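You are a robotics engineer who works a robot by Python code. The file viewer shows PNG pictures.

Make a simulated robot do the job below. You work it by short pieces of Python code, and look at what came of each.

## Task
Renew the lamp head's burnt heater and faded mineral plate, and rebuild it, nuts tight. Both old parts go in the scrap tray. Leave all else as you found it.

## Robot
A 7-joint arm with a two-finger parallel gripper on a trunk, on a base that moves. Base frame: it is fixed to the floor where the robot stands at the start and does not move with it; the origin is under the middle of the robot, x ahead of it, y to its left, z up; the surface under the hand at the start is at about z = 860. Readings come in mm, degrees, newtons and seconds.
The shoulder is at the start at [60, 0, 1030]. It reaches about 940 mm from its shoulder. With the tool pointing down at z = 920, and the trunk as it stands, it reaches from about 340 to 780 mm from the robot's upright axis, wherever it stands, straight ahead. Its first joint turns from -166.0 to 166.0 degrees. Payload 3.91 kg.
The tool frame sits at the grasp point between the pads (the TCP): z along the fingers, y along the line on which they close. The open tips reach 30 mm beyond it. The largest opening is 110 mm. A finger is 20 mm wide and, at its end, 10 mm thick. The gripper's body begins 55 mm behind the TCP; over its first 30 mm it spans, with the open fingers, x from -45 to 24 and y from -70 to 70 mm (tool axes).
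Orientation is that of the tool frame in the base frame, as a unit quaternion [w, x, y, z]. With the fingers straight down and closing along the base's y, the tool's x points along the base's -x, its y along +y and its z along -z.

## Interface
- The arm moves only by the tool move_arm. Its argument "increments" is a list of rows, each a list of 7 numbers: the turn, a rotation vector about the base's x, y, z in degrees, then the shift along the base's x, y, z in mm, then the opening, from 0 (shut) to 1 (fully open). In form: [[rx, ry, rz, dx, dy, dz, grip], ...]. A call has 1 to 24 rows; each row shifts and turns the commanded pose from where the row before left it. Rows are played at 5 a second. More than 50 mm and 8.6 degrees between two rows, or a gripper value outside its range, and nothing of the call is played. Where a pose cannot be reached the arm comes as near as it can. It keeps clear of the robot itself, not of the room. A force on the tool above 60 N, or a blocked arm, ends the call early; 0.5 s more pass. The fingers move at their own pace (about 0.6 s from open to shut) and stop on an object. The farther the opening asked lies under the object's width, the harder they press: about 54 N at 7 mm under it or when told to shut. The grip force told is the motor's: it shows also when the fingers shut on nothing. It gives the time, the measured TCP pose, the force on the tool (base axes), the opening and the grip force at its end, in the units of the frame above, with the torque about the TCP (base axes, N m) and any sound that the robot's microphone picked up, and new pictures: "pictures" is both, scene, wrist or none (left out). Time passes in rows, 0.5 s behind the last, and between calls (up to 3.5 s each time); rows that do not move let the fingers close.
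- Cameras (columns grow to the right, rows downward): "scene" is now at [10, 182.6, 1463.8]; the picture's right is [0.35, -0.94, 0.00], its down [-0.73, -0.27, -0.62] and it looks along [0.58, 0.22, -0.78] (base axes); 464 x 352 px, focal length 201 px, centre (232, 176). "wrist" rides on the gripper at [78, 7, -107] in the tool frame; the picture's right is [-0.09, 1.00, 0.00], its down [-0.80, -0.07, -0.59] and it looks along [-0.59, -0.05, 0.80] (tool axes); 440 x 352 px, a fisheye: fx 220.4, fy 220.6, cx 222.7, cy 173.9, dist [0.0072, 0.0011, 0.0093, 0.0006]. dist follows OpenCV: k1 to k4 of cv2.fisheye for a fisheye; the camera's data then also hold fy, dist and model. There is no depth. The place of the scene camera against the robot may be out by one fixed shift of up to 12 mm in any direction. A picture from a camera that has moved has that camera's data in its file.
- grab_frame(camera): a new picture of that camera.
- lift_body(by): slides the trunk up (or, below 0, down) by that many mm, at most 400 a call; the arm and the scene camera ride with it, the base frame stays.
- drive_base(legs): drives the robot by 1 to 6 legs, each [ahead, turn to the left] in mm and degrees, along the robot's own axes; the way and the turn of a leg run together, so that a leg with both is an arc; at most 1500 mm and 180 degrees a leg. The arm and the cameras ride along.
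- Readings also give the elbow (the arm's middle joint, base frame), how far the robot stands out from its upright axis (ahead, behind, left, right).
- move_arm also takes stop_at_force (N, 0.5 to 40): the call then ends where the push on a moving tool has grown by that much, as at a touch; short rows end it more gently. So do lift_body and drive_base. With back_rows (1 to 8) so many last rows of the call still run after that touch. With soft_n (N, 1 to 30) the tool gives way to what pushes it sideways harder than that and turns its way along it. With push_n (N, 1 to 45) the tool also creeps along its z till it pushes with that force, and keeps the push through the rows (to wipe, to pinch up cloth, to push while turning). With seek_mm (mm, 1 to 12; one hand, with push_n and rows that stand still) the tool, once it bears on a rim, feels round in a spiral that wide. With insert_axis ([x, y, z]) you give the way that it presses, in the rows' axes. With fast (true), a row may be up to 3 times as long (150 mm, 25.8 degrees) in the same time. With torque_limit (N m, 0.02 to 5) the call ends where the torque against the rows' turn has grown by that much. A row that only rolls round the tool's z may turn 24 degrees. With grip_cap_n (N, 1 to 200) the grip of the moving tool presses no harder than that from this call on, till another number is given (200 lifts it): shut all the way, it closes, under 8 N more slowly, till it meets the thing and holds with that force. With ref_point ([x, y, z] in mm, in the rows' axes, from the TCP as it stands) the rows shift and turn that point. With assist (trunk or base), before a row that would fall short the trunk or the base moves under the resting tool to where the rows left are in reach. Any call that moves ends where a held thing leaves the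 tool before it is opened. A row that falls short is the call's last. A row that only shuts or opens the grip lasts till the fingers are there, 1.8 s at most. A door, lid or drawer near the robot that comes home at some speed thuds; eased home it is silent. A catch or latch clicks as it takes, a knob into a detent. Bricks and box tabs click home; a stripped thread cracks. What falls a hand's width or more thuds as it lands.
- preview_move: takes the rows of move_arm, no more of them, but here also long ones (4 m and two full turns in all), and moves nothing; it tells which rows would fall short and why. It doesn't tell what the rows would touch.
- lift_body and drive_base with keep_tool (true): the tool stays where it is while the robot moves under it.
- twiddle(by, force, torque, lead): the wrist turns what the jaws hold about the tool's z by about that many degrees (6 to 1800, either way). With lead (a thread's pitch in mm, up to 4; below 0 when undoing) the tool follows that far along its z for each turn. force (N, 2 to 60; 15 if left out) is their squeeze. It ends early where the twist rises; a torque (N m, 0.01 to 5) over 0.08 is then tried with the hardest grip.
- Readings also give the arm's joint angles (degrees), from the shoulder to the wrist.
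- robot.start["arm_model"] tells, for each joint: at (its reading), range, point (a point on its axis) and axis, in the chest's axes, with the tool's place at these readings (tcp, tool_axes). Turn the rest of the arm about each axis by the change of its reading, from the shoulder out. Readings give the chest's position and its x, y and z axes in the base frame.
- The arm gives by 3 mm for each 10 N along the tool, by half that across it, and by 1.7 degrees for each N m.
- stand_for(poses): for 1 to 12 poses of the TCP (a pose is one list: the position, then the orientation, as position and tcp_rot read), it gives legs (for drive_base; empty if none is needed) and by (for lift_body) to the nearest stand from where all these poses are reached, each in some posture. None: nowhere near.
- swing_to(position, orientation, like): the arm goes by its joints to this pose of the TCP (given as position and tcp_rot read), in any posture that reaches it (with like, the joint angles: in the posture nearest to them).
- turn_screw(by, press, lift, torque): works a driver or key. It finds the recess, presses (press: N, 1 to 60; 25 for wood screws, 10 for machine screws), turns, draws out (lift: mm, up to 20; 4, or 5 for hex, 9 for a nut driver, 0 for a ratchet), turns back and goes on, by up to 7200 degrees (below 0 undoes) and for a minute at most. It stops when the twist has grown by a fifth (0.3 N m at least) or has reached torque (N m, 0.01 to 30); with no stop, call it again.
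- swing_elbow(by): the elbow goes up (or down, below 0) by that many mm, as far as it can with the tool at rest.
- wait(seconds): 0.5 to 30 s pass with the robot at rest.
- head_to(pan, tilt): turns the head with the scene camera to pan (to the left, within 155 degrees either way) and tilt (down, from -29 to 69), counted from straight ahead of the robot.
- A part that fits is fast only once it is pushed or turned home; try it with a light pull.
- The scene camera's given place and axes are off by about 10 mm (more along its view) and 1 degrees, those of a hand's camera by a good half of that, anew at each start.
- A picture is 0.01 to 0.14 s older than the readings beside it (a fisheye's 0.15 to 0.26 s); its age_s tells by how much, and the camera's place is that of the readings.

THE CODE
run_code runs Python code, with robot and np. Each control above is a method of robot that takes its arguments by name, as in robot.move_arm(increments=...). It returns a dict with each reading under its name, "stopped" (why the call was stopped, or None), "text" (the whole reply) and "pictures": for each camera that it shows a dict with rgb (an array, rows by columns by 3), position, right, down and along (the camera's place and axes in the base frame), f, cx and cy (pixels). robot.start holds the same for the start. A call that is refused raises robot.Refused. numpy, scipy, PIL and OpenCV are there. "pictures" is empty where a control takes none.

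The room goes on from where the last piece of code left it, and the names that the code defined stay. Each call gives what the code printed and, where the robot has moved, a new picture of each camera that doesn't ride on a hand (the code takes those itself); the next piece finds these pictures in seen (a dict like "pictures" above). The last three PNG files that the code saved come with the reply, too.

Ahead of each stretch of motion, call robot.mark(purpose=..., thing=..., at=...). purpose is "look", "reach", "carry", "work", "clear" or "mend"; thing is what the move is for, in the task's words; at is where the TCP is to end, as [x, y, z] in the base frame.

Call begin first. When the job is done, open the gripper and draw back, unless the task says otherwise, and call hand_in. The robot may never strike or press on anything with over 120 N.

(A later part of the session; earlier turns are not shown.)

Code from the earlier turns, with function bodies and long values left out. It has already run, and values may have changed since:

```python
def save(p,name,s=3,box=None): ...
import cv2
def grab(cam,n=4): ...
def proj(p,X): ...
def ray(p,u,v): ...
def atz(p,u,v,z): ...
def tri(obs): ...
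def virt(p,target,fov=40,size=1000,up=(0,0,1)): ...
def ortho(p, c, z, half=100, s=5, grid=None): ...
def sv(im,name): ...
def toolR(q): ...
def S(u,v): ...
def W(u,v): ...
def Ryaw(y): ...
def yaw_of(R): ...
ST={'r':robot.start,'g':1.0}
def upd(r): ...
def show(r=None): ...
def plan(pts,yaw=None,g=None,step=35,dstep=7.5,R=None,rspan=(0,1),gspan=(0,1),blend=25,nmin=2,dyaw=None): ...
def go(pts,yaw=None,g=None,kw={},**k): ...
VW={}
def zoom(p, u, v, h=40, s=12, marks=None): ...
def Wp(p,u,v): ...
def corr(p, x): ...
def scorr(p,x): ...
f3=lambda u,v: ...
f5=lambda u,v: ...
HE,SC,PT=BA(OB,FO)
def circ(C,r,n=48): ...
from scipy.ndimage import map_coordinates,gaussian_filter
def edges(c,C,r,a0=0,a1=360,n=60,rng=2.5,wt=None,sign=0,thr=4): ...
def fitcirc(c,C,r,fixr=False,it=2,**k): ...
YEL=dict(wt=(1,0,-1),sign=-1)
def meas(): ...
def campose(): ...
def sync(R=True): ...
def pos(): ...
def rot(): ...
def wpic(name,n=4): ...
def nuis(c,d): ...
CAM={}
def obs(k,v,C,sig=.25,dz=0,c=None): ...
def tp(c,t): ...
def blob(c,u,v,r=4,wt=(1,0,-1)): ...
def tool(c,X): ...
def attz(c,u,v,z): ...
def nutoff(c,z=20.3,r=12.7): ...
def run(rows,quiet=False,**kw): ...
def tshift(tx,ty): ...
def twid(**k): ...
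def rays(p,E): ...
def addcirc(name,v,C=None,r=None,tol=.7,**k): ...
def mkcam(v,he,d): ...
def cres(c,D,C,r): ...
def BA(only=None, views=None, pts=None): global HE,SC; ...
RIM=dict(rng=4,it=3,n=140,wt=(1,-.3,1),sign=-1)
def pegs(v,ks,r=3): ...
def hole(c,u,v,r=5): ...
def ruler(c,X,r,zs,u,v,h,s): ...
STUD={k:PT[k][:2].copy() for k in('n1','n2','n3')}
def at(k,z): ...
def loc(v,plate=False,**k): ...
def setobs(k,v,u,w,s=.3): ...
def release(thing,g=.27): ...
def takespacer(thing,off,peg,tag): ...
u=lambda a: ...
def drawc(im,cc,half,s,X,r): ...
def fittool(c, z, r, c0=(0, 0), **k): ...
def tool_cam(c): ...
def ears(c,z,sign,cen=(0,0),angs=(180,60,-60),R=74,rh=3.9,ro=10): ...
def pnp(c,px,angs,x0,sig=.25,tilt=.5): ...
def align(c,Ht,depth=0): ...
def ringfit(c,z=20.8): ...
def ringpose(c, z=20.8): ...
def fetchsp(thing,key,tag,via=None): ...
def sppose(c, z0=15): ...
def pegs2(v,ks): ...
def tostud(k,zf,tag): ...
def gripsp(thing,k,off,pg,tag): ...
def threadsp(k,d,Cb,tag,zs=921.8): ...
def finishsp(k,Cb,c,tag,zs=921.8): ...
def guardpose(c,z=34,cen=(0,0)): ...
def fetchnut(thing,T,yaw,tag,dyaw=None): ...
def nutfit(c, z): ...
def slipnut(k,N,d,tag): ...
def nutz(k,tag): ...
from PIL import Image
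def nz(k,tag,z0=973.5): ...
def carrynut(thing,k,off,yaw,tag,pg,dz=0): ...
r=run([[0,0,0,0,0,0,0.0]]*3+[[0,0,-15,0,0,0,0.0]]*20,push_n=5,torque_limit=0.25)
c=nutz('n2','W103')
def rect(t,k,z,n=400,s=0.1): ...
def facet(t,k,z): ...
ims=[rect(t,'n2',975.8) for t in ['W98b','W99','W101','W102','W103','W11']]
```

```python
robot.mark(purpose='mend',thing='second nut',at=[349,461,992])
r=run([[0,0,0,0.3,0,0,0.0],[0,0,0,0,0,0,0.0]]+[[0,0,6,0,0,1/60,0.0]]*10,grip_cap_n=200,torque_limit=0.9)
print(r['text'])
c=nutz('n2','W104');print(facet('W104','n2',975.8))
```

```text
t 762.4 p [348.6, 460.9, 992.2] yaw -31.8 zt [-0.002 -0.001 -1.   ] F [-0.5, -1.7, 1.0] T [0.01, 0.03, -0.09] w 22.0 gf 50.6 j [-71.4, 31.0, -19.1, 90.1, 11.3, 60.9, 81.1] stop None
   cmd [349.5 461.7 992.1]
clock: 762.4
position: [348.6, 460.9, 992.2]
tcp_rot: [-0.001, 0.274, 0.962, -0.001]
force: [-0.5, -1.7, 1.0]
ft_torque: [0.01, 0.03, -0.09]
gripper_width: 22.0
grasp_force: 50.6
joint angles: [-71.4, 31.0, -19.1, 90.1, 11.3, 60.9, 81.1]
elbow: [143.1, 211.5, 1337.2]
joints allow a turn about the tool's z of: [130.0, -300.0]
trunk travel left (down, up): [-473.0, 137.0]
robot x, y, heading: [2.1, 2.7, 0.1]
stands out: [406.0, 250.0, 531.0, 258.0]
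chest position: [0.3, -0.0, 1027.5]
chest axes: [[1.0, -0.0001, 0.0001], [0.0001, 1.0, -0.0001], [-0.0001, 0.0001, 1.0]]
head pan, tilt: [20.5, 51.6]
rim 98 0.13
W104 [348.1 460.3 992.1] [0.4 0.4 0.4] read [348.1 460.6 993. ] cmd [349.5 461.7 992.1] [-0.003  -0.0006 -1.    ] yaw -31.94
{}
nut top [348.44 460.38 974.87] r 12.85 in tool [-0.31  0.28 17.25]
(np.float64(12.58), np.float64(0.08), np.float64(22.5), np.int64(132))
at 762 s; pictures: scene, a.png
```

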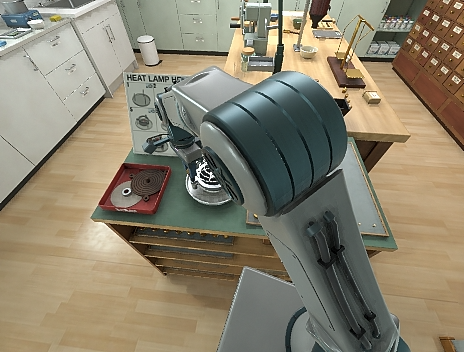

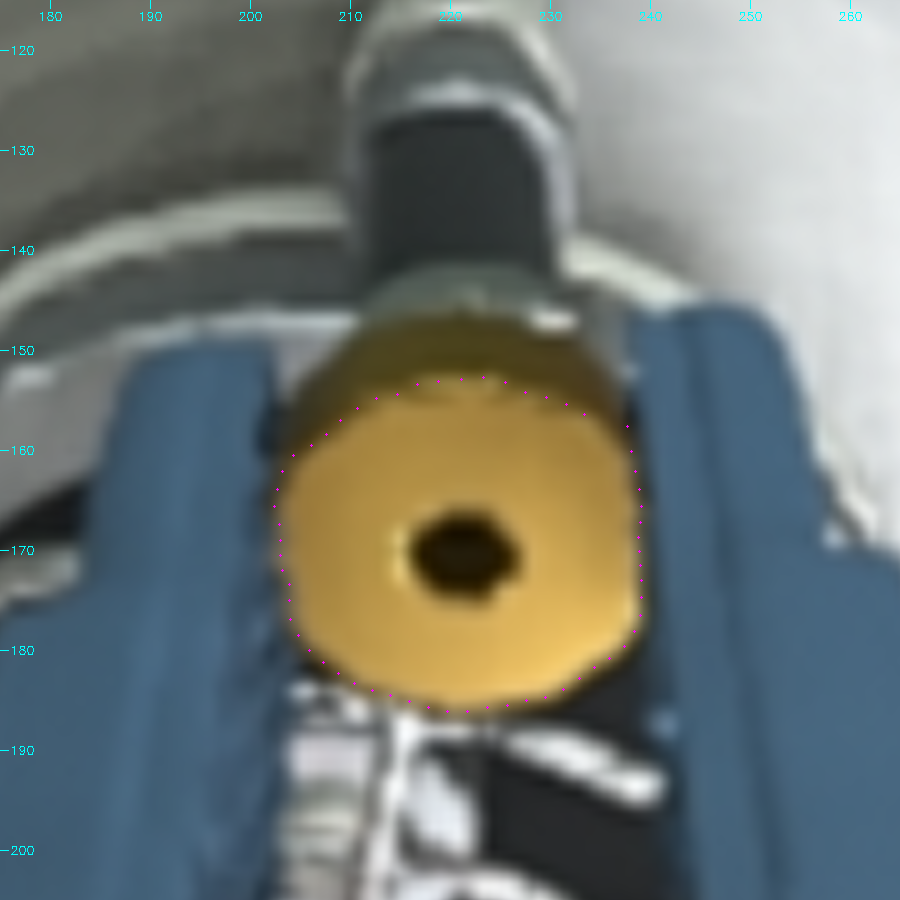

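```python
r=run([[0,0,7.5,0,0,0.02,0.0]]*10,torque_limit=0.6)
print({k:r[k] for k in r if 'sound' in k or 'heard' in k})
c=nutz('n2','W105');print(facet('W105','n2',975.8))
```

```text
t 764.8 p [348.6, 461.1, 992.4] yaw 43.4 zt [-0.002 -0.001 -1.   ] F [0.4, 2.4, 0.2] T [0.01, 0.01, -0.09] w 22.0 gf 50.1 j [-60.3, 29.8, -3.5, 90.1, 2.0, 60.3, 12.9] stop None
   cmd [349.5 461.7 992.3]
{}
rim 90 0.17
W105 [345.8 458.5 992.3] [0.4 0.5 0.4] read [348.7 460.5 992.6] cmd [349.5 461.7 992.3] [-0.0033 -0.0047 -1.    ] yaw 43.34
{}
nut top [348.82 460.88 970.52] r 12.79 in tool [-3.94 -0.28 21.79]
(np.float64(12.5), np.float64(0.105), np.float64(8.1), np.int64(138))
at 765 s; pictures: scene, a.png
```

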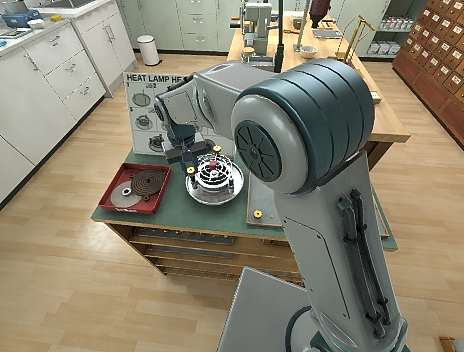

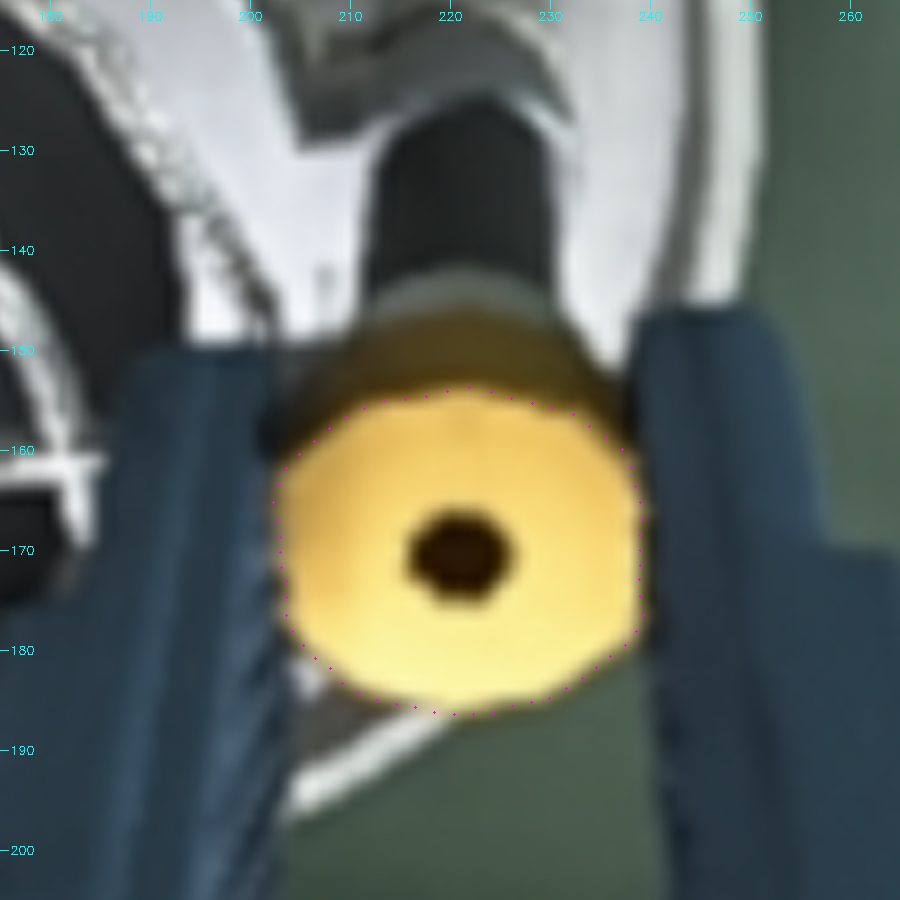

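```python
r=run([[0,0,9,0,0,0.1,0.0]]*16+[[0,0,0,0,0,0,0.0]]*2,torque_limit=0.6)
print(r['text'])
c=nutz('n2','W106');print(facet('W106','n2',975.8))
```

```text
t 768.4 p [347.9, 460.7, 993.3] yaw -172.7 zt [ 0.002  0.002 -1.   ] F [-0.2, -0.3, -0.3] T [-0.03, 0.02, 0.02] w 22.0 gf 51.1 j [-38.1, 32.3, 28.4, 90.1, -16.8, 61.8, -116.6] stop None
   cmd [349.5 461.7 993.9]
   {'mean force': [-0.78, -0.58, -0.69]}
clock: 768.4
position: [347.9, 460.7, 993.3]
tcp_rot: [-0.001, 0.998, 0.064, 0.001]
force: [-0.2, -0.3, -0.3]
mean force: [-0.78, -0.58, -0.69]
ft_torque: [-0.03, 0.02, 0.02]
gripper_width: 22.0
grasp_force: 51.1
joint angles: [-38.1, 32.3, 28.4, 90.1, -16.8, 61.8, -116.6]
elbow: [232.5, 159.2, 1329.7]
joints allow a turn about the tool's z of: [340.0, -90.0]
trunk travel left (down, up): [-473.0, 137.0]
robot x, y, heading: [2.1, 2.7, 0.1]
stands out: [451.0, 250.0, 519.0, 258.0]
chest position: [0.3, -0.0, 1027.7]
chest axes: [[1.0, -0.0002, 0.0001], [0.0002, 1.0, -0.0002], [-0.0001, 0.0002, 1.0]]
head pan, tilt: [20.5, 51.6]
rim 69 0.29
W106 [348.3 461.  993. ] [0.6 0.5 0.4] read [348.5 461.7 993.9] cmd [349.5 461.7 993.9] [ 0.0011 -0.002  -1.    ] yaw -172.68
{}
nut top [348.81 461.16 976.33] r 13.33 in tool [ 0.47 -0.11 16.72]
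(np.float64(13.05), np.float64(0.112), np.float64(27.7), np.int64(124))
at 768 s; pictures: scene, a.png
```

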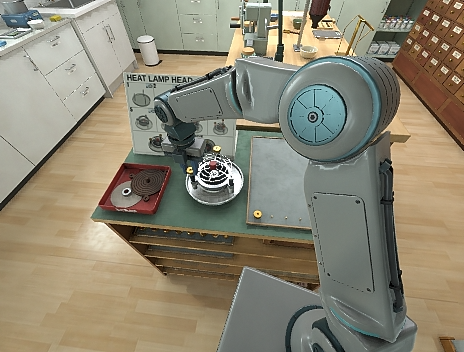

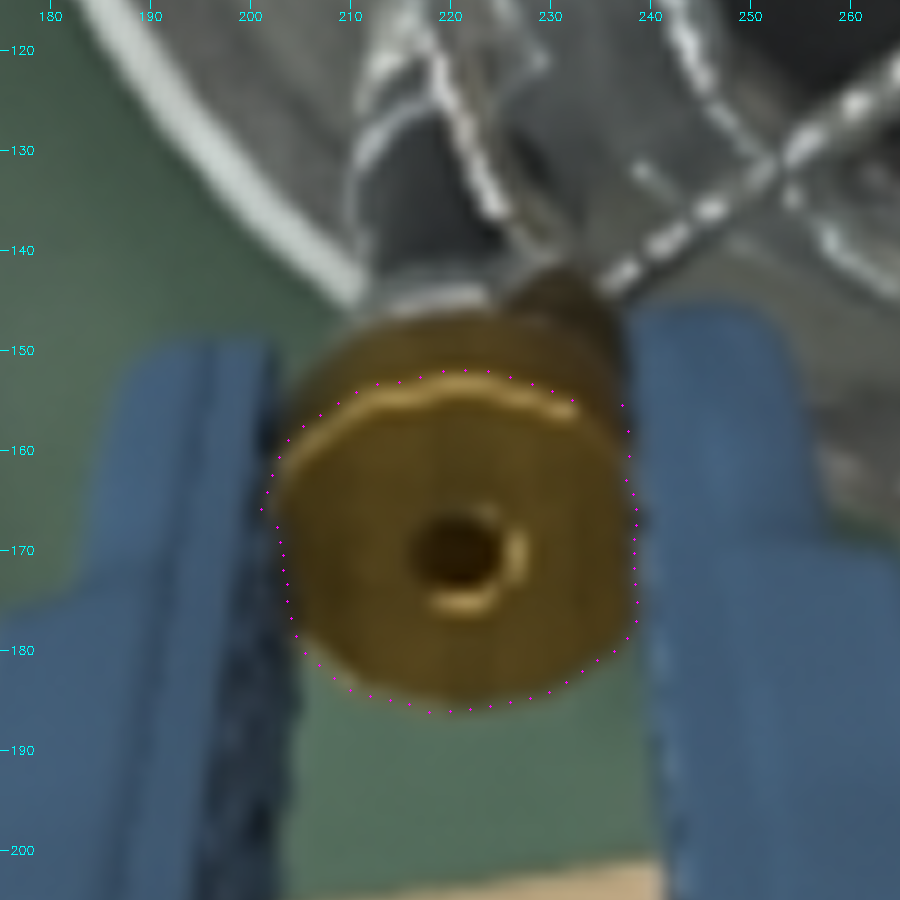

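```python
ims=[]
for t in ['W88','W89b','W97','W98b','W104','W105','W106','W103']:
    im=np.clip(VW[t]['rgb'],0,255).astype(np.uint8)[136:192,196:246]
    ims.append(cv2.resize(im,None,fx=7,fy=7,interpolation=cv2.INTER_CUBIC))
Image.fromarray(np.vstack([np.hstack(ims[:4]),np.hstack(ims[4:])])).save('a.png')
for t in ['W88','W89b','W97','W98b','W104','W105','W106','W103']:
    im=VW[t]['rgb'].astype(float);col=im[136:192,219:224].mean(1);Y=col[:,0]-col[:,2]
    g=np.gradient(Y);pk=[]
    for i in range(1,len(g)-1):
        if abs(g[i])>=abs(g[i-1]) and abs(g[i])>abs(g[i+1]) and abs(g[i])>5:
            a,b,cc=np.abs(g[i-1:i+2]);pk.append((round(136+i+.5*(a-cc)/(a-2*b+cc),2),int(g[i])))
    print(t,[(float(a),b) for a,b in pk])
```

```text
W88 [(145.46, 15), (150.82, 9), (154.3, -11), (172.35, 12), (175.6, -7), (184.8, -10)]
W89b [(144.3, 14), (150.88, 9), (154.44, -10), (165.88, -10), (172.29, 20), (175.79, -7), (184.89, -12)]
W97 [(143.93, 12), (151.18, 22), (164.51, -17), (171.24, 14), (183.6, -19)]
W98b [(143.8, 12), (151.25, 22), (163.58, -25), (167.5, 7), (171.2, 14), (183.48, -21)]
W104 [(146.15, 12), (152.8, 14), (166.64, -22), (174.55, 22), (185.99, -36)]
W105 [(145.9, 12), (153.99, 22), (166.58, -25), (174.12, 19), (186.42, -25)]
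W106 [(146.05, 13), (151.9, 12), (155.25, -9), (173.65, 13), (176.89, -7), (185.95, -16)]
W103 [(145.91, 14), (151.95, 9), (155.29, -7), (166.45, -7), (173.58, 7), (185.98, -15)]
at 768 s; pictures: a.png
```

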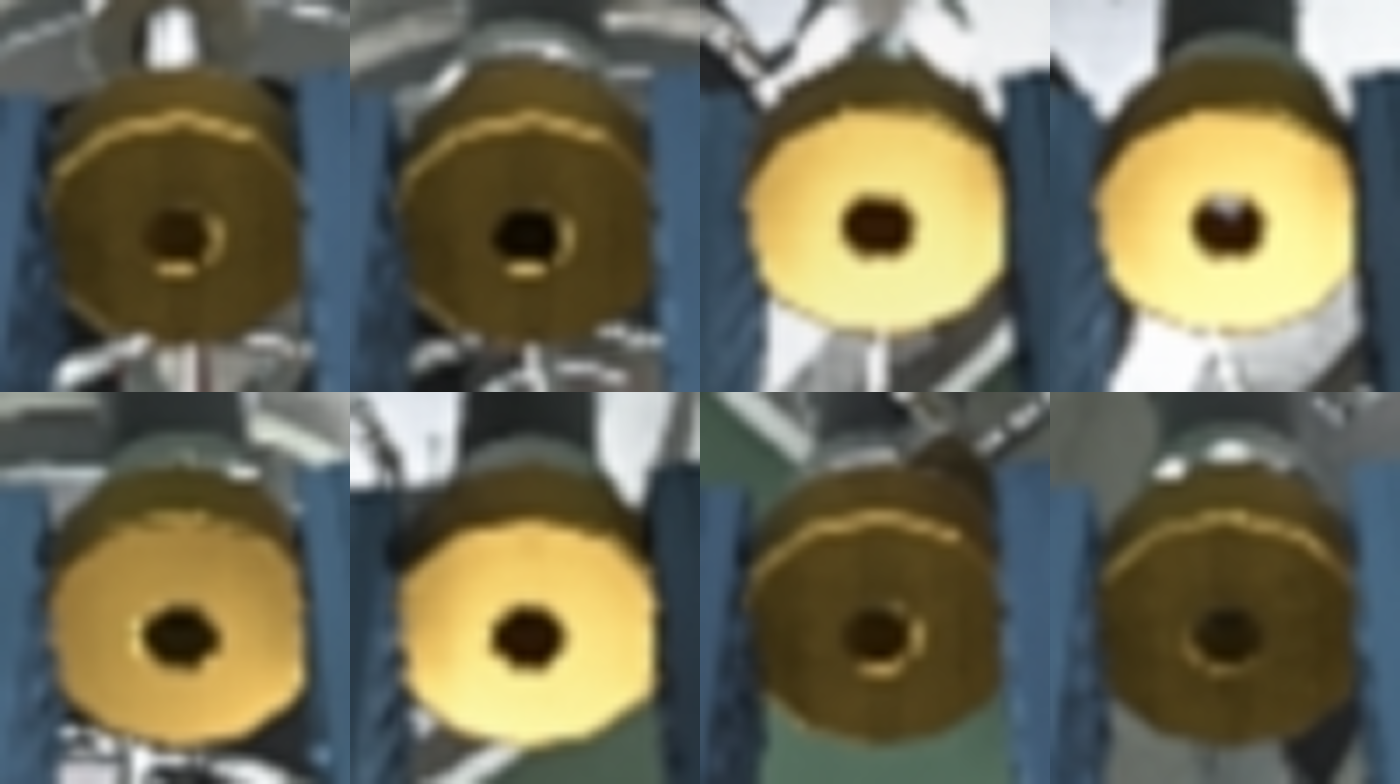

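```python
robot.mark(purpose='work',thing='second nut',at=[349,461,992])
r=run([[0,0,0,0.2,0,0,0.0]]+[[0,0,0,0,0,0,0.0]]*3+[[0,0,-14,0,0,0,0.0]]*20,push_n=2.5,torque_limit=0.2)
print(r['text'])
c=nutz('n2','W107');print(facet('W107','n2',975.5))
```

```text
t 772.2 p [348.2, 461.4, 991.0] yaw 62.5 zt [ 0.001 -0.002 -1.   ] F [-1.0, -0.7, 1.6] T [-0.03, -0.02, -0.08] w 22.0 gf 50.7 j [-55.7, 29.8, 3.1, 90.1, -1.7, 60.1, -3.4] stop stopped in row 15: the torque grew by the amount asked; the commanded pose is now the measured one
   cmd [349.8 462.4 991.6]
clock: 772.2
position: [348.2, 461.4, 991.0]
tcp_rot: [0.0, -0.519, 0.855, -0.001]
force: [-1.0, -0.7, 1.6]
ft_torque: [-0.03, -0.02, -0.08]
gripper_width: 22.0
grasp_force: 50.7
joint angles: [-55.7, 29.8, 3.1, 90.1, -1.7, 60.1, -3.4]
elbow: [182.6, 185.5, 1337.9]
joints allow a turn about the tool's z of: [220.0, -210.0]
trunk travel left (down, up): [-473.0, 137.0]
robot x, y, heading: [2.1, 2.7, 0.1]
stands out: [410.0, 250.0, 517.0, 258.0]
chest position: [0.1, 0.1, 1027.7]
chest axes: [[1.0, -0.0003, 0.0002], [0.0003, 1.0, -0.0003], [-0.0002, 0.0003, 1.0]]
head pan, tilt: [20.5, 51.6]
stopped in row 15: the torque grew by the amount asked; the commanded pose is now the measured one
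rim 81 0.19
W107 [348.3 461.  992.2] [0.4 0.5 0.4] read [349.1 461.  991.6] cmd [349.8 462.4 991.6] [-0.0003 -0.0023 -1.    ] yaw 62.49
{}
nut top [348.26 461.24 975.4 ] r 12.71 in tool [-0.23  0.16 16.76]
(np.float64(12.49), np.float64(0.128), np.float64(27.2), np.int64(130))
at 772 s; pictures: scene, a.png
```

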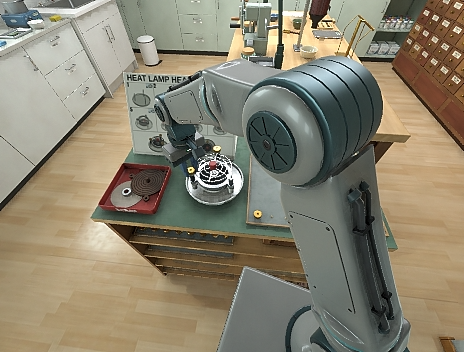

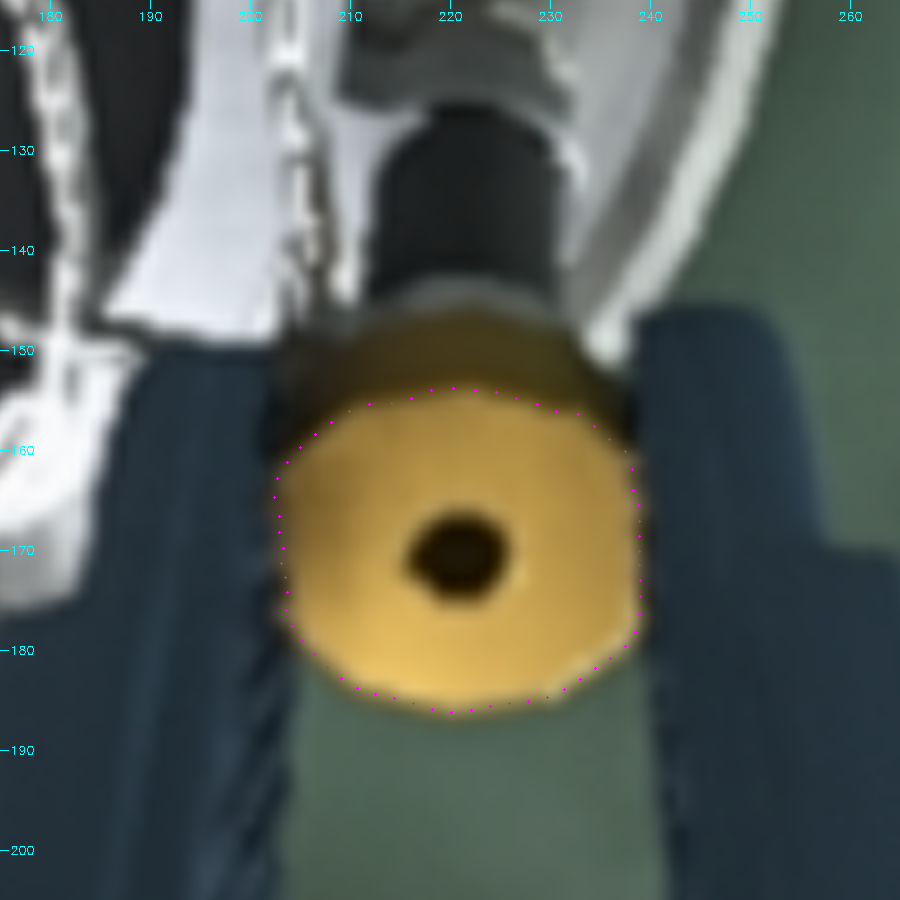

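```python
for i in range(4):
    r=run([[0,0,-8,0,0,-8/360,0.0]]*5,torque_limit=0.42 if i==0 else 0.25)
    if r['stopped'] or r['ft_torque'][2]>0.22: break
c=nutz('n2','W108');print(facet('W108','n2',975.5))
```

```text
t 774.3 p [348.3, 461.3, 990.9] yaw 22.8 zt [ 0.  0. -1.] F [-0.2, -0.2, 0.4] T [-0.01, -0.01, 0.22] w 22.0 gf 50.8 j [-61.5, 29.9, -5.1, 90.1, 2.9, 60.2, 32.9] stop None
   cmd [349.8 462.4 991.5]
t 775.6 p [348.3, 461.2, 990.8] yaw -17.2 zt [-0.002 -0.002 -1.   ] F [1.2, -1.4, -0.3] T [0.0, -0.01, 0.2] w 22.0 gf 50.7 j [-67.2, 30.4, -13.2, 90.0, 7.6, 60.6, 69.2] stop None
   cmd [349.8 462.4 991.3]
t 776.9 p [348.3, 461.2, 990.7] yaw -57.1 zt [-0.003 -0.001 -1.   ] F [-0.4, -1.3, 0.4] T [-0.01, -0.04, 0.19] w 22.0 gf 50.5 j [-74.2, 31.6, -23.3, 90.1, 13.7, 61.3, 104.4] stop None
   cmd [349.8 462.4 991.2]
t 778.2 p [348.2, 461.1, 990.6] yaw -96.8 zt [-0.004 -0.001 -1.   ] F [-1.0, -1.8, -0.4] T [0.01, -0.01, 0.19] w 22.0 gf 51.0 j [-79.7, 33.1, -31.6, 90.1, 19.0, 62.3, 140.2] stop None
   cmd [349.8 462.4 991.1]
rim 87 0.15
W108 [350.4 462.5 991.6] [0.5 0.4 0.4] read [347.5 461.5 991.6] cmd [349.8 462.4 991.1] [-0.0021 -0.0002 -1.    ] yaw -96.77
{}
nut top [350.2  460.58 971.4 ] r 13.07 in tool [-1.9   0.06 20.22]
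(np.float64(12.82), np.float64(0.108), np.float64(15.2), np.int64(117))
at 778 s; pictures: scene, a.png
```

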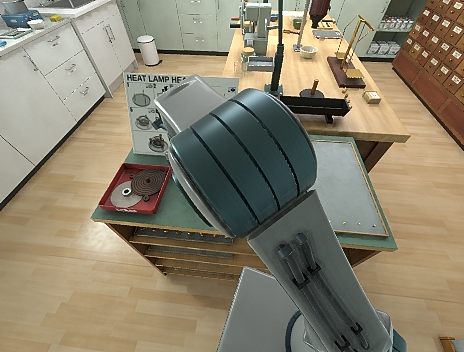

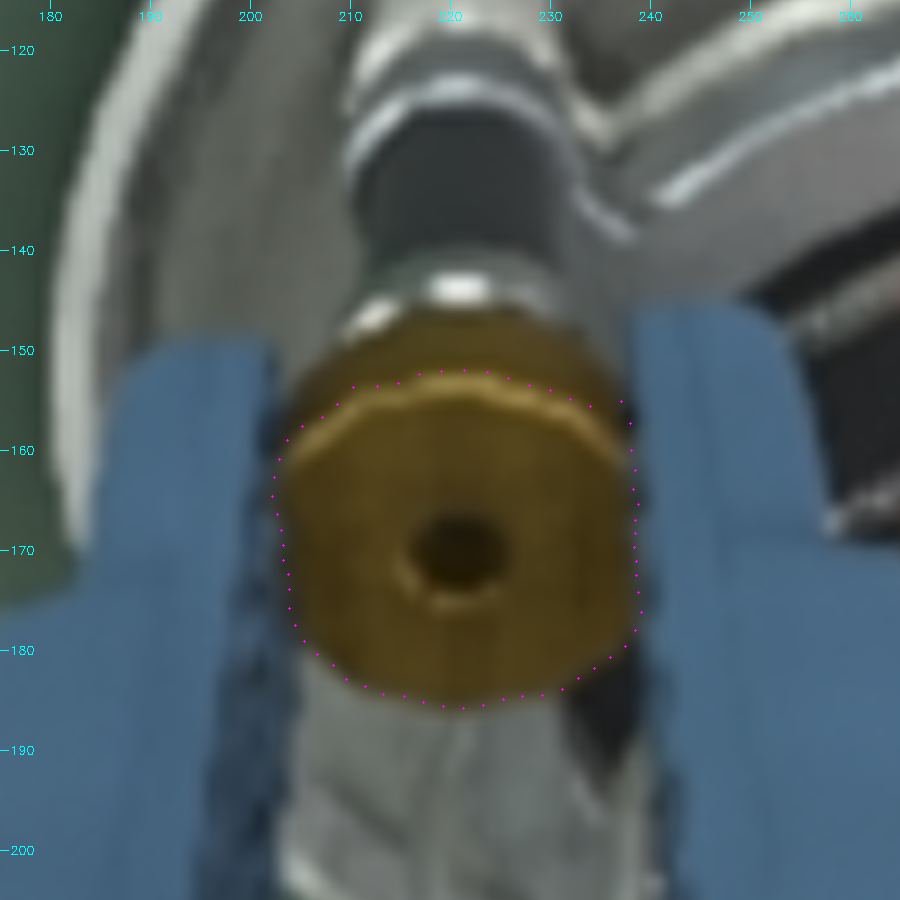

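```python
release('second nut',0.32)
c=nutz('n2','W109');print(facet('W109','n2',975.2))
ST['cp']=c['P']+[0.6,0.4,-0.8];ST['cR']=c['Rt'].copy()
print(ST['cp'])
assert np.hypot(*(c['P'][:2]-STUD['n2']))<2
```

```text
rim 90 0.19
W109 [348.5 461.3 992.8] [0.4 0.4 0.4] read [348.  462.  993.4] cmd [349.8 462.4 991.1] [-0.0022 -0.0002 -1.    ] yaw -97.46
{}
nut top [348.53 460.95 974.46] r 13.06 in tool [-0.31  0.15 18.36]
(np.float64(12.86), np.float64(0.062), np.float64(13.6), np.int64(174))
[349.05691554 461.68387635 992.02137851]
at 779 s; pictures: scene, a.png
```

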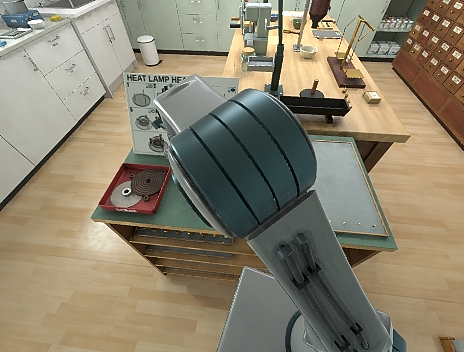

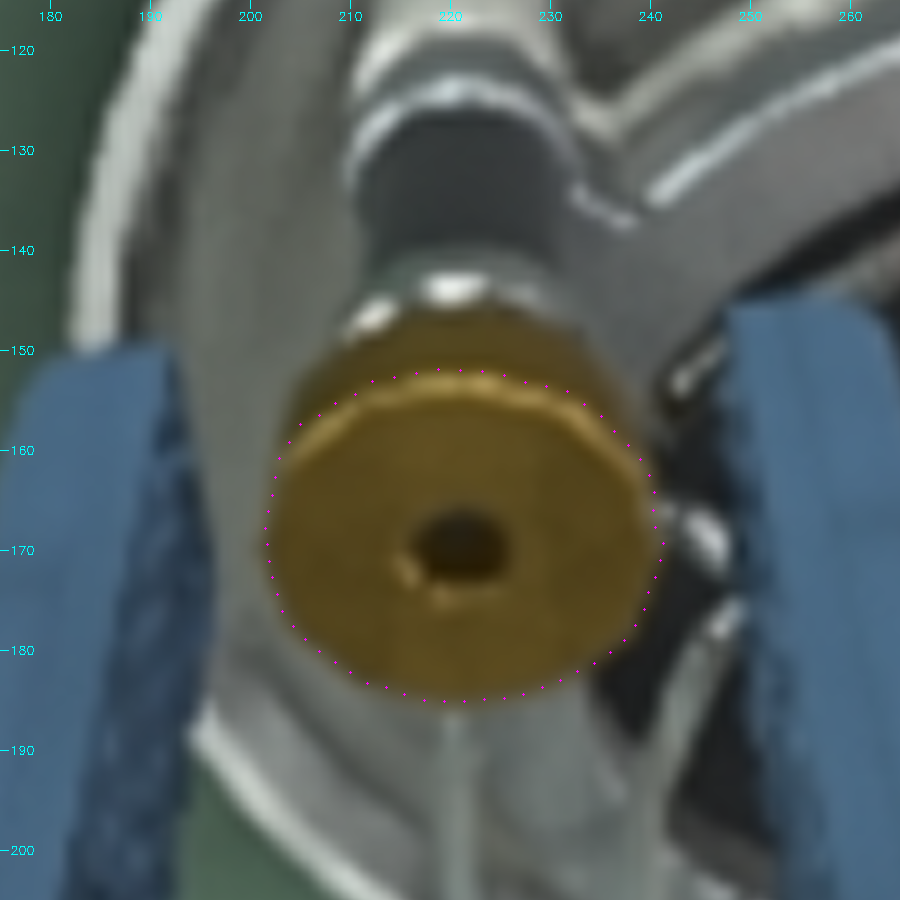

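```python
ims=[]
L=['W91','W92','W95','W11','W99','W101','W108','W109']
for t in L:
    im=np.clip(VW[t]['rgb']*1.7,0,255).astype(np.uint8)[116:192,196:246]
    ims.append(cv2.resize(im,None,fx=7,fy=7,interpolation=cv2.INTER_CUBIC))
Image.fromarray(np.vstack([np.hstack(ims[:4]),np.hstack(ims[4:])])).save('a.png')
for t in L:
    im=VW[t]['rgb'].astype(float);col=im[130:192,219:224].mean(1);Y=col[:,0]-col[:,2]
    g=np.gradient(Y);pk=[]
    for i in range(1,len(g)-1):
        if abs(g[i])>=abs(g[i-1]) and abs(g[i])>abs(g[i+1]) and abs(g[i])>5:
            a,b,cc=np.abs(g[i-1:i+2]);pk.append((round(130+i+.5*(a-cc)/(a-2*b+cc),2),int(g[i])))
    print(t,round(yaw_of(CAM[t]['Rt'])),[(float(a),b) for a,b in pk],im[158:164,210:232].mean((0,1)).round())
```

```text
W91 -117 [(147.31, 13), (154.3, 10), (157.53, -7), (168.08, -15), (174.67, 15), (187.08, -17)] [91. 74. 30.]
W92 -117 [(144.06, 12), (150.37, 11), (153.76, -8), (164.5, -14), (170.88, 17), (183.63, -16)] [86. 71. 30.]
W95 -142 [(143.52, 13), (149.77, 9), (153.26, -9), (164.32, -13), (170.82, 17), (174.4, -5), (183.64, -13)] [76. 62. 25.]
W11 -104 [(144.22, 15), (149.79, 8), (153.32, -7), (163.88, -9), (171.08, 9), (183.24, -14)] [79. 65. 27.]
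W99 -137 [(139.65, 13), (144.68, 11), (148.12, -10), (158.19, -5), (165.83, 10), (169.08, -6), (178.08, -17)] [68. 53. 20.]
W101 -155 [(144.72, 14), (150.32, 11), (153.76, -9), (164.35, -7), (171.77, 12), (175.34, -5), (184.41, -16)] [84. 68. 28.]
W108 -97 [(145.8, 13), (151.84, 9), (155.17, -8), (166.14, -6), (173.68, 7), (185.75, -13)] [79. 65. 26.]
W109 -97 [(145.77, 13), (151.91, 11), (155.18, -7), (165.86, -11), (172.94, 9), (185.23, -16)] [90. 74. 30.]
at 779 s; pictures: a.png
```

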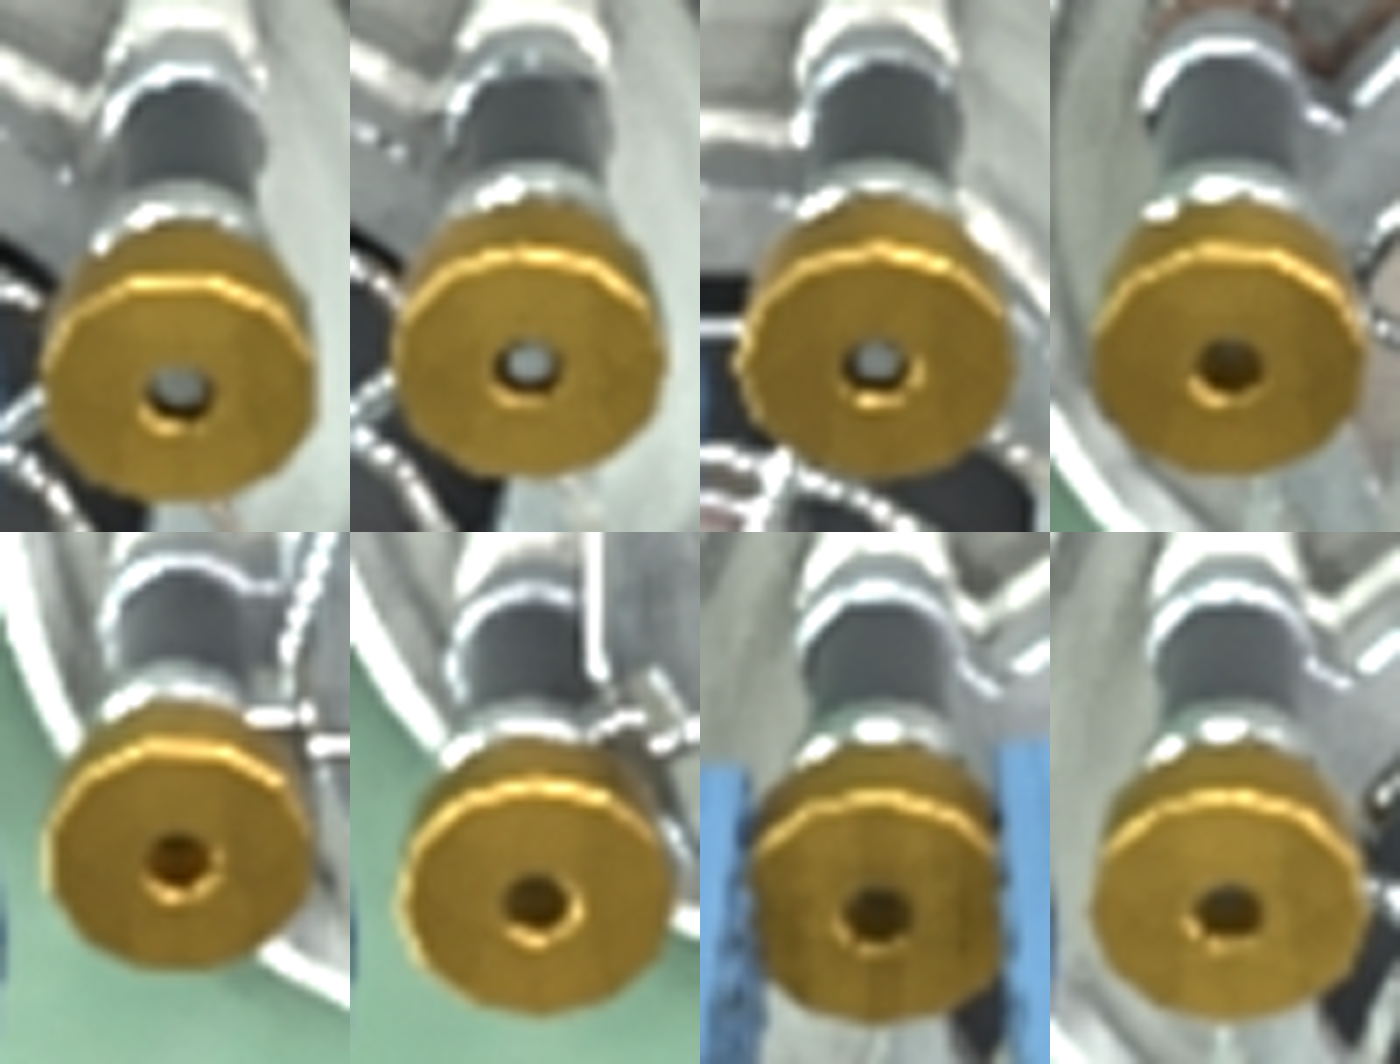

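```python
c=fetchnut('last nut',[327.6,226.6,899.0],14,'W110',dyaw=14-yaw_of(rot()))
M=pegs('W110',[2,3,4],r=4);BA(views=['W110']);c=CAM['W110'];zt=c['P'][2]-879.2;print('zt',zt)
C,Ch,E=nutfit(c,zt)
sv(zoom(c,220,160,45,10,E),'a.png')
sv(zoom(c,220,176,175,3,M),'b.png')
```

```text
t 784.0 p [327.3, 224.4, 908.1] yaw 14.1 zt [-0.     0.002 -1.   ] F [0.2, -0.8, 0.1] T [-0.01, -0.03, -0.02] w 35.0 gf 0.0 j [-58.5, 15.0, -20.4, 133.3, 9.6, 32.9, 16.6] stop None
   cmd [327.6 226.6 908. ]
t 784.9 p [327.4, 226.5, 899.3] yaw 14.1 zt [-0.     0.002 -1.   ] F [0.2, 0.5, 0.5] T [0.01, 0.0, -0.01] w 35.0 gf 0.2 j [-58.0, 16.3, -19.8, 133.6, 10.5, 31.4, 15.8] stop None
   cmd [327.6 226.6 899. ]
W110 [327.6 226.8 899.4] [0.6 0.4 0.6] read [327.4 225.7 899.3] cmd [327.6 226.6 899. ] [-0.0011  0.0011 -1.    ] yaw 13.96
{}
zt 20.167463884861718
nut [ 1.13  0.67 20.17] 0.08 bore [ 1.22  0.67 20.17] 0.2
at 785 s; pictures: scene, a.png, b.png
```

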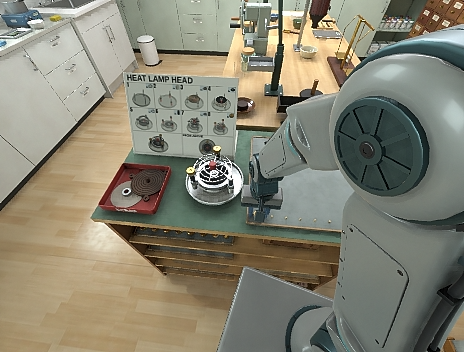

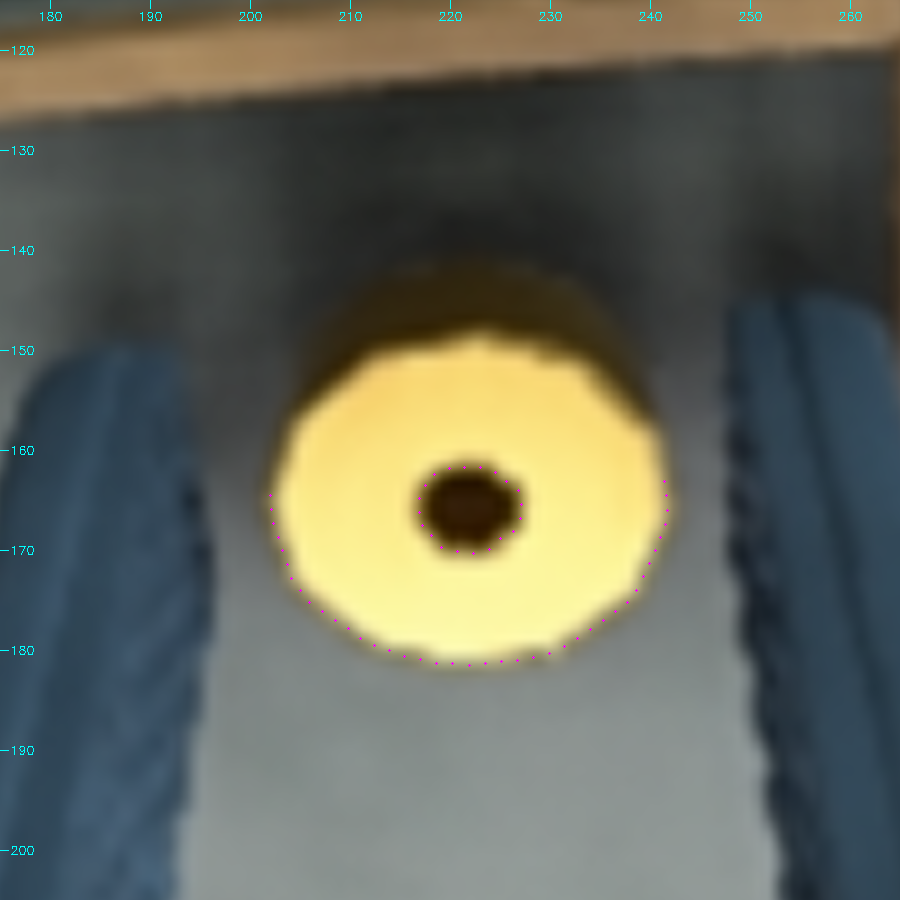

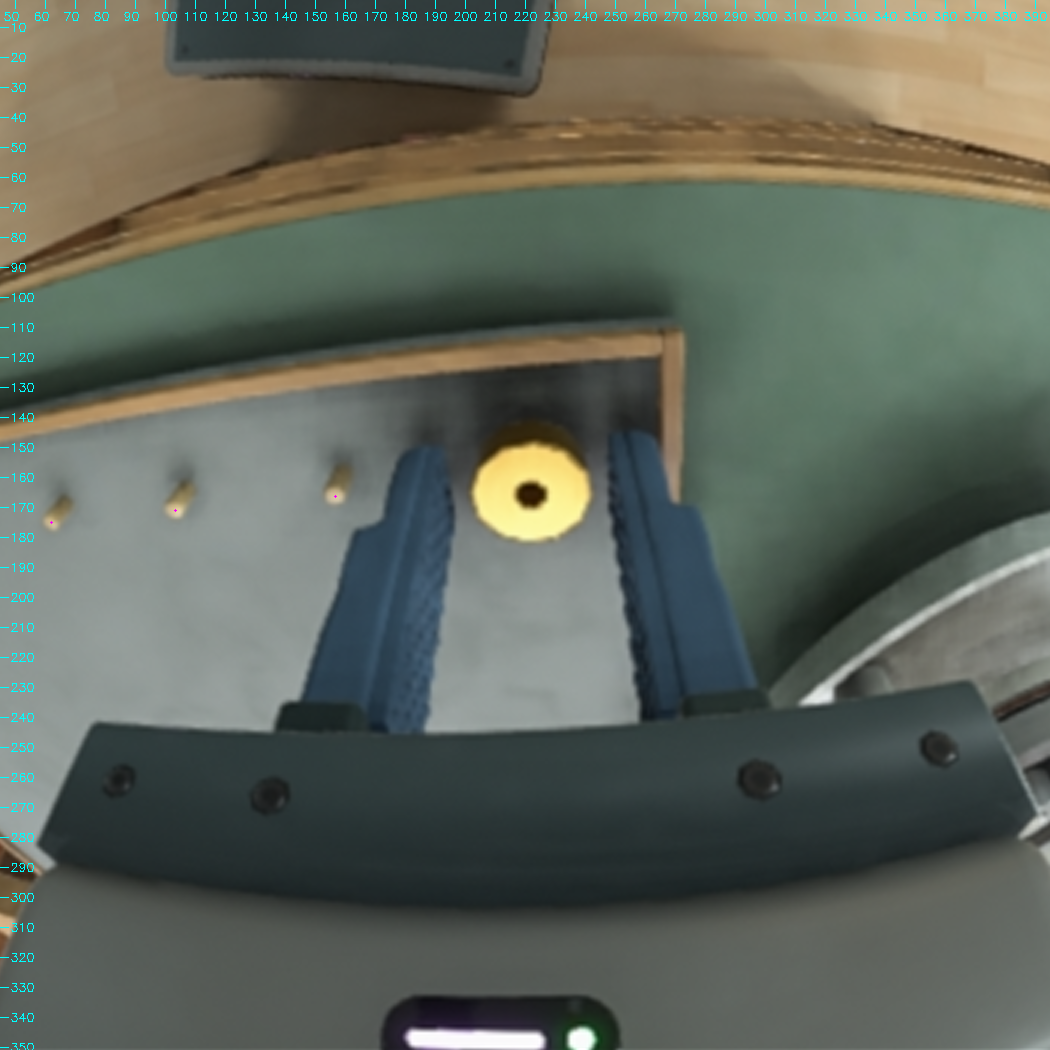

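```python
thing='last nut';k='n3';tag='W111'
robot.mark(purpose='carry',thing=thing,at=at(k,996).round().tolist())
r=run([[0,0,0,*tshift(1.1,0.65),0.27],[0,0,0,0,0,0,0.0],[0,0,0,0,0,0,0.0]],grip_cap_n=25)
c=wpic(tag+'g',6);M=pegs(tag+'g',[2,3,4],r=4);BA(views=[tag+'g']);zt=(CAM[tag+'g']['P'][2]+CAM['W110']['P'][2])/2-879.2;print('zt',zt)
assert 20<r['gripper_width']<25 and r['grasp_force']>10
P=pos();T=at(k,971.5+zt+14.5+7)+[.6,.2,0]
r=go([P+[0,0,70],(P+T)/2*[1,1,0]+[0,0,1030],T+[0,0,18],T],None,0.0,step=30,blend=14,rspan=(.08,.9),dyaw=176,dstep=8.5)
c=wpic(tag,6);c=loc(tag);C,Ch,E=nutfit(c,zt);N=np.array([(C[0]+Ch[0])/2,0.0,zt+14.5]);d=at(k,971.5)-tp(c,N);print('d',d.round(2))
sv(zoom(c,220,150,45,10,np.vstack([E,proj(c,circ(at(k,958.2),3,16)),proj(c,circ(at(k,922),7.6,16))])),'a.png')
sv(zoom(c,220,176,175,3),'b.png')
```

```text
t 786.2 p [326.3, 226.0, 899.7] yaw 14.1 zt [-0.     0.002 -1.   ] F [0.5, -0.9, -0.7] T [0.04, 0.02, -0.02] w 22.2 gf 26.6 j [-58.2, 16.2, -19.8, 133.7, 10.4, 31.4, 16.1] stop None
   cmd [326.4 227.  899. ]
   {'mean force': [-0.12, 0.04, 0.87]}
W111g [326.4 227.2 898.8] [0.6 0.3 0.8] read [325.9 225.2 899.5] cmd [326.4 227.  899. ] [ 0.      0.0045 -1.    ] yaw 14.07
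{}
zt 19.87065336829096
t 793.5 p [376.9, 335.4, 1013.1] yaw -169.7 zt [ 0.    -0.004 -1.   ] F [0.0, 0.0, -0.2] T [0.05, 0.02, -0.01] w 22.1 gf 26.2 j [-45.9, 17.3, 0.9, 106.3, -0.5, 56.6, -143.2] stop None
   cmd [ 376.6  336.1 1012.9]
rim 80 0.2
W111 [ 376.2  335.2 1015.1] [0.6 0.6 0.5] read [ 377.   336.6 1013. ] cmd [ 376.6  336.1 1012.9] [ 0.0012 -0.0042 -1.    ] yaw -169.71
{}
nut [ 0.09 -0.4  19.87] 0.23 bore [ 0.11 -0.13 19.87] 0.23
d [-0.36  0.9  -9.19]
at 794 s; pictures: scene, a.png, b.png
```

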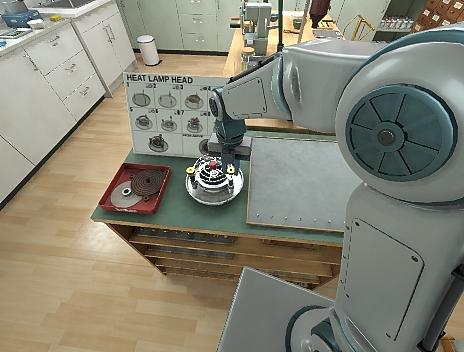

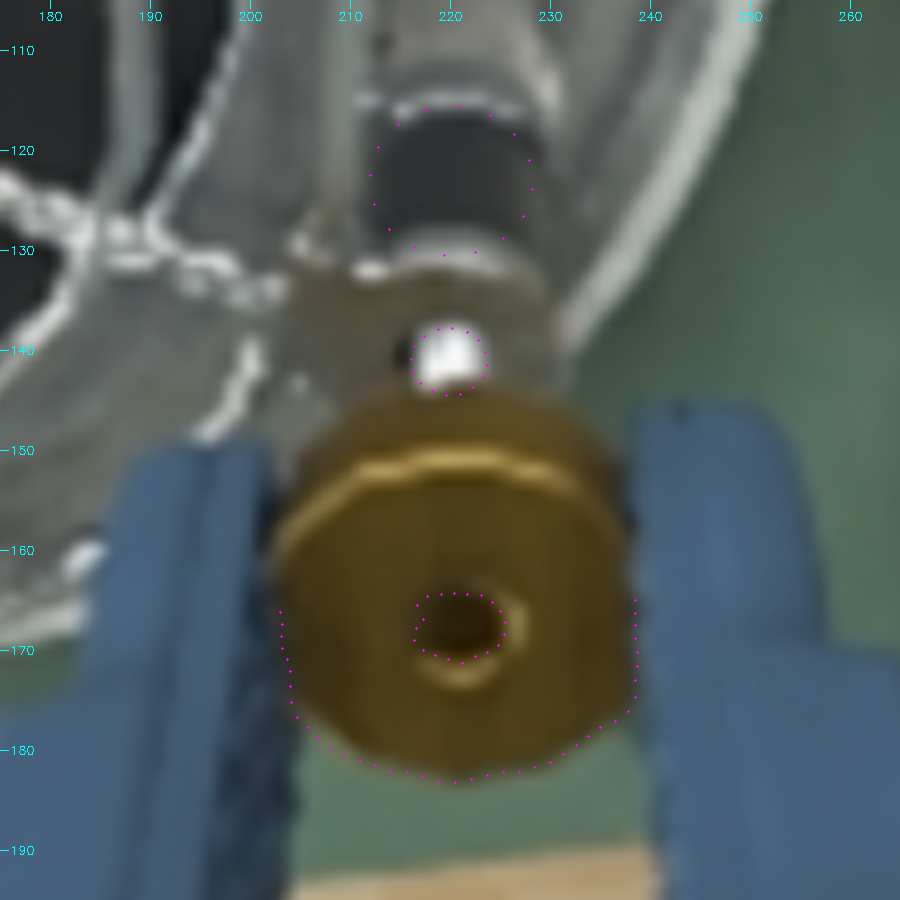

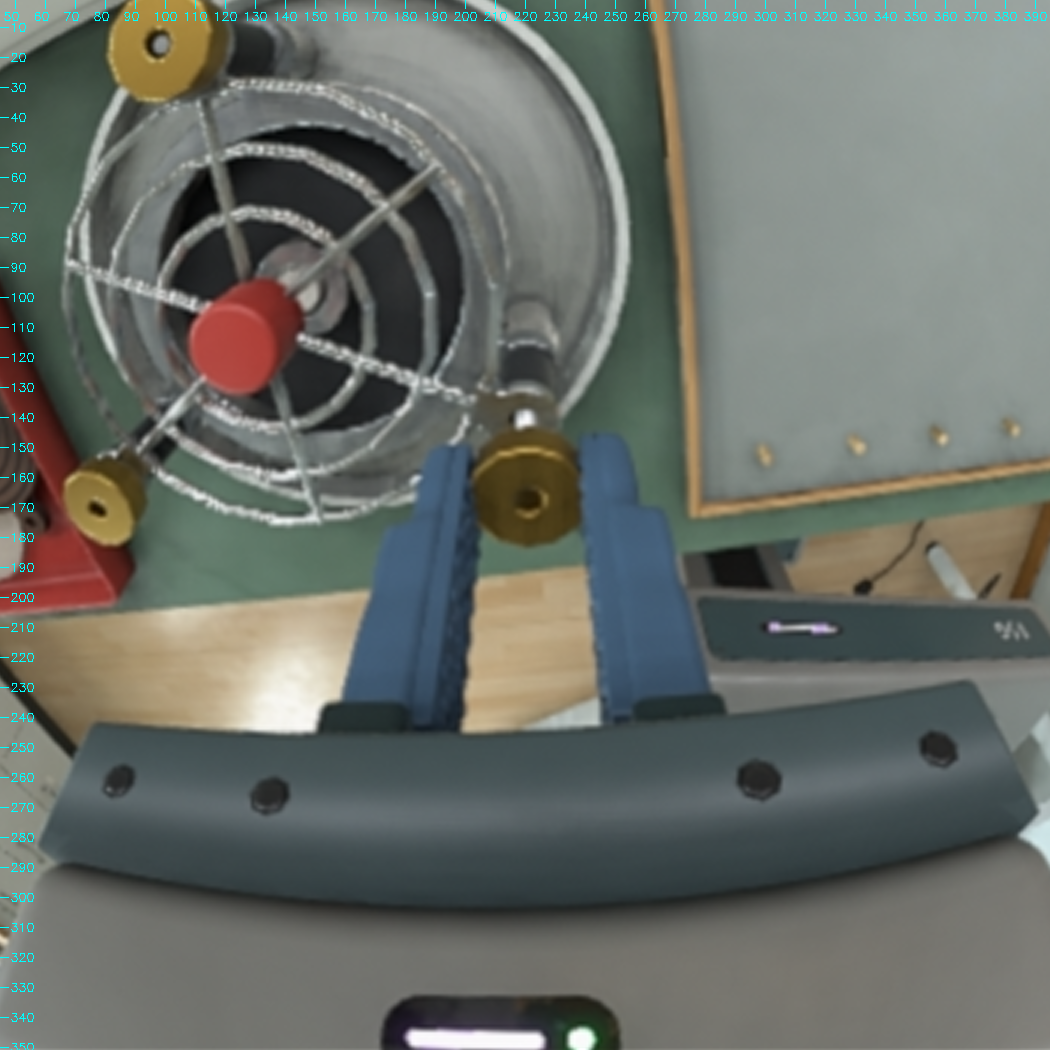

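```python
c=slipnut('n3',N,d,'W112')
sv(zoom(c,220,150,45,10),'a.png')
```

```text
t 794.3 p [376.4, 335.1, 1006.5] yaw -169.8 zt [ 0.002 -0.002 -1.   ] F [-0.5, 0.5, 0.2] T [0.01, -0.03, 0.02] w 22.1 gf 26.2 j [-45.9, 17.8, 1.0, 106.7, -0.6, 55.6, -143.1] stop None
   cmd [ 376.3  336.9 1006.2]
rim 73 0.22
W112a [ 376.3  335.5 1007.9] [0.5 0.5 0.4] read [ 376.5  336.5 1007. ] cmd [ 376.3  336.9 1006.2] [-0.0004 -0.0036 -1.    ] yaw -169.84
{}
rest [-0.44  0.56 -2.03]
t 796.2 p [375.3, 335.9, 994.1] yaw -169.8 zt [ 0.002 -0.002 -1.   ] F [-0.3, -1.3, -0.1] T [0.0, 0.03, -0.02] w 22.1 gf 26.5 j [-45.8, 18.5, 1.2, 107.8, -0.7, 53.9, -142.9] stop stopped in row 7: the force on the tool changed by as much as was asked; the commanded pose now lies on the row's line, as far along as the tool got
   cmd [375.9 337.4 993.9]
rim 72 0.22
W112b [375.  335.5 994.6] [0.5 0.5 0.4] read [375.4 336.3 994. ] cmd [375.9 337.4 993.9] [-0.0005 -0.0045 -1.    ] yaw -169.84
{}
nut foot [375.05 335.32 960.2 ] [ 0.93  0.62 -2.  ]
at 796 s; pictures: scene, a.png
```

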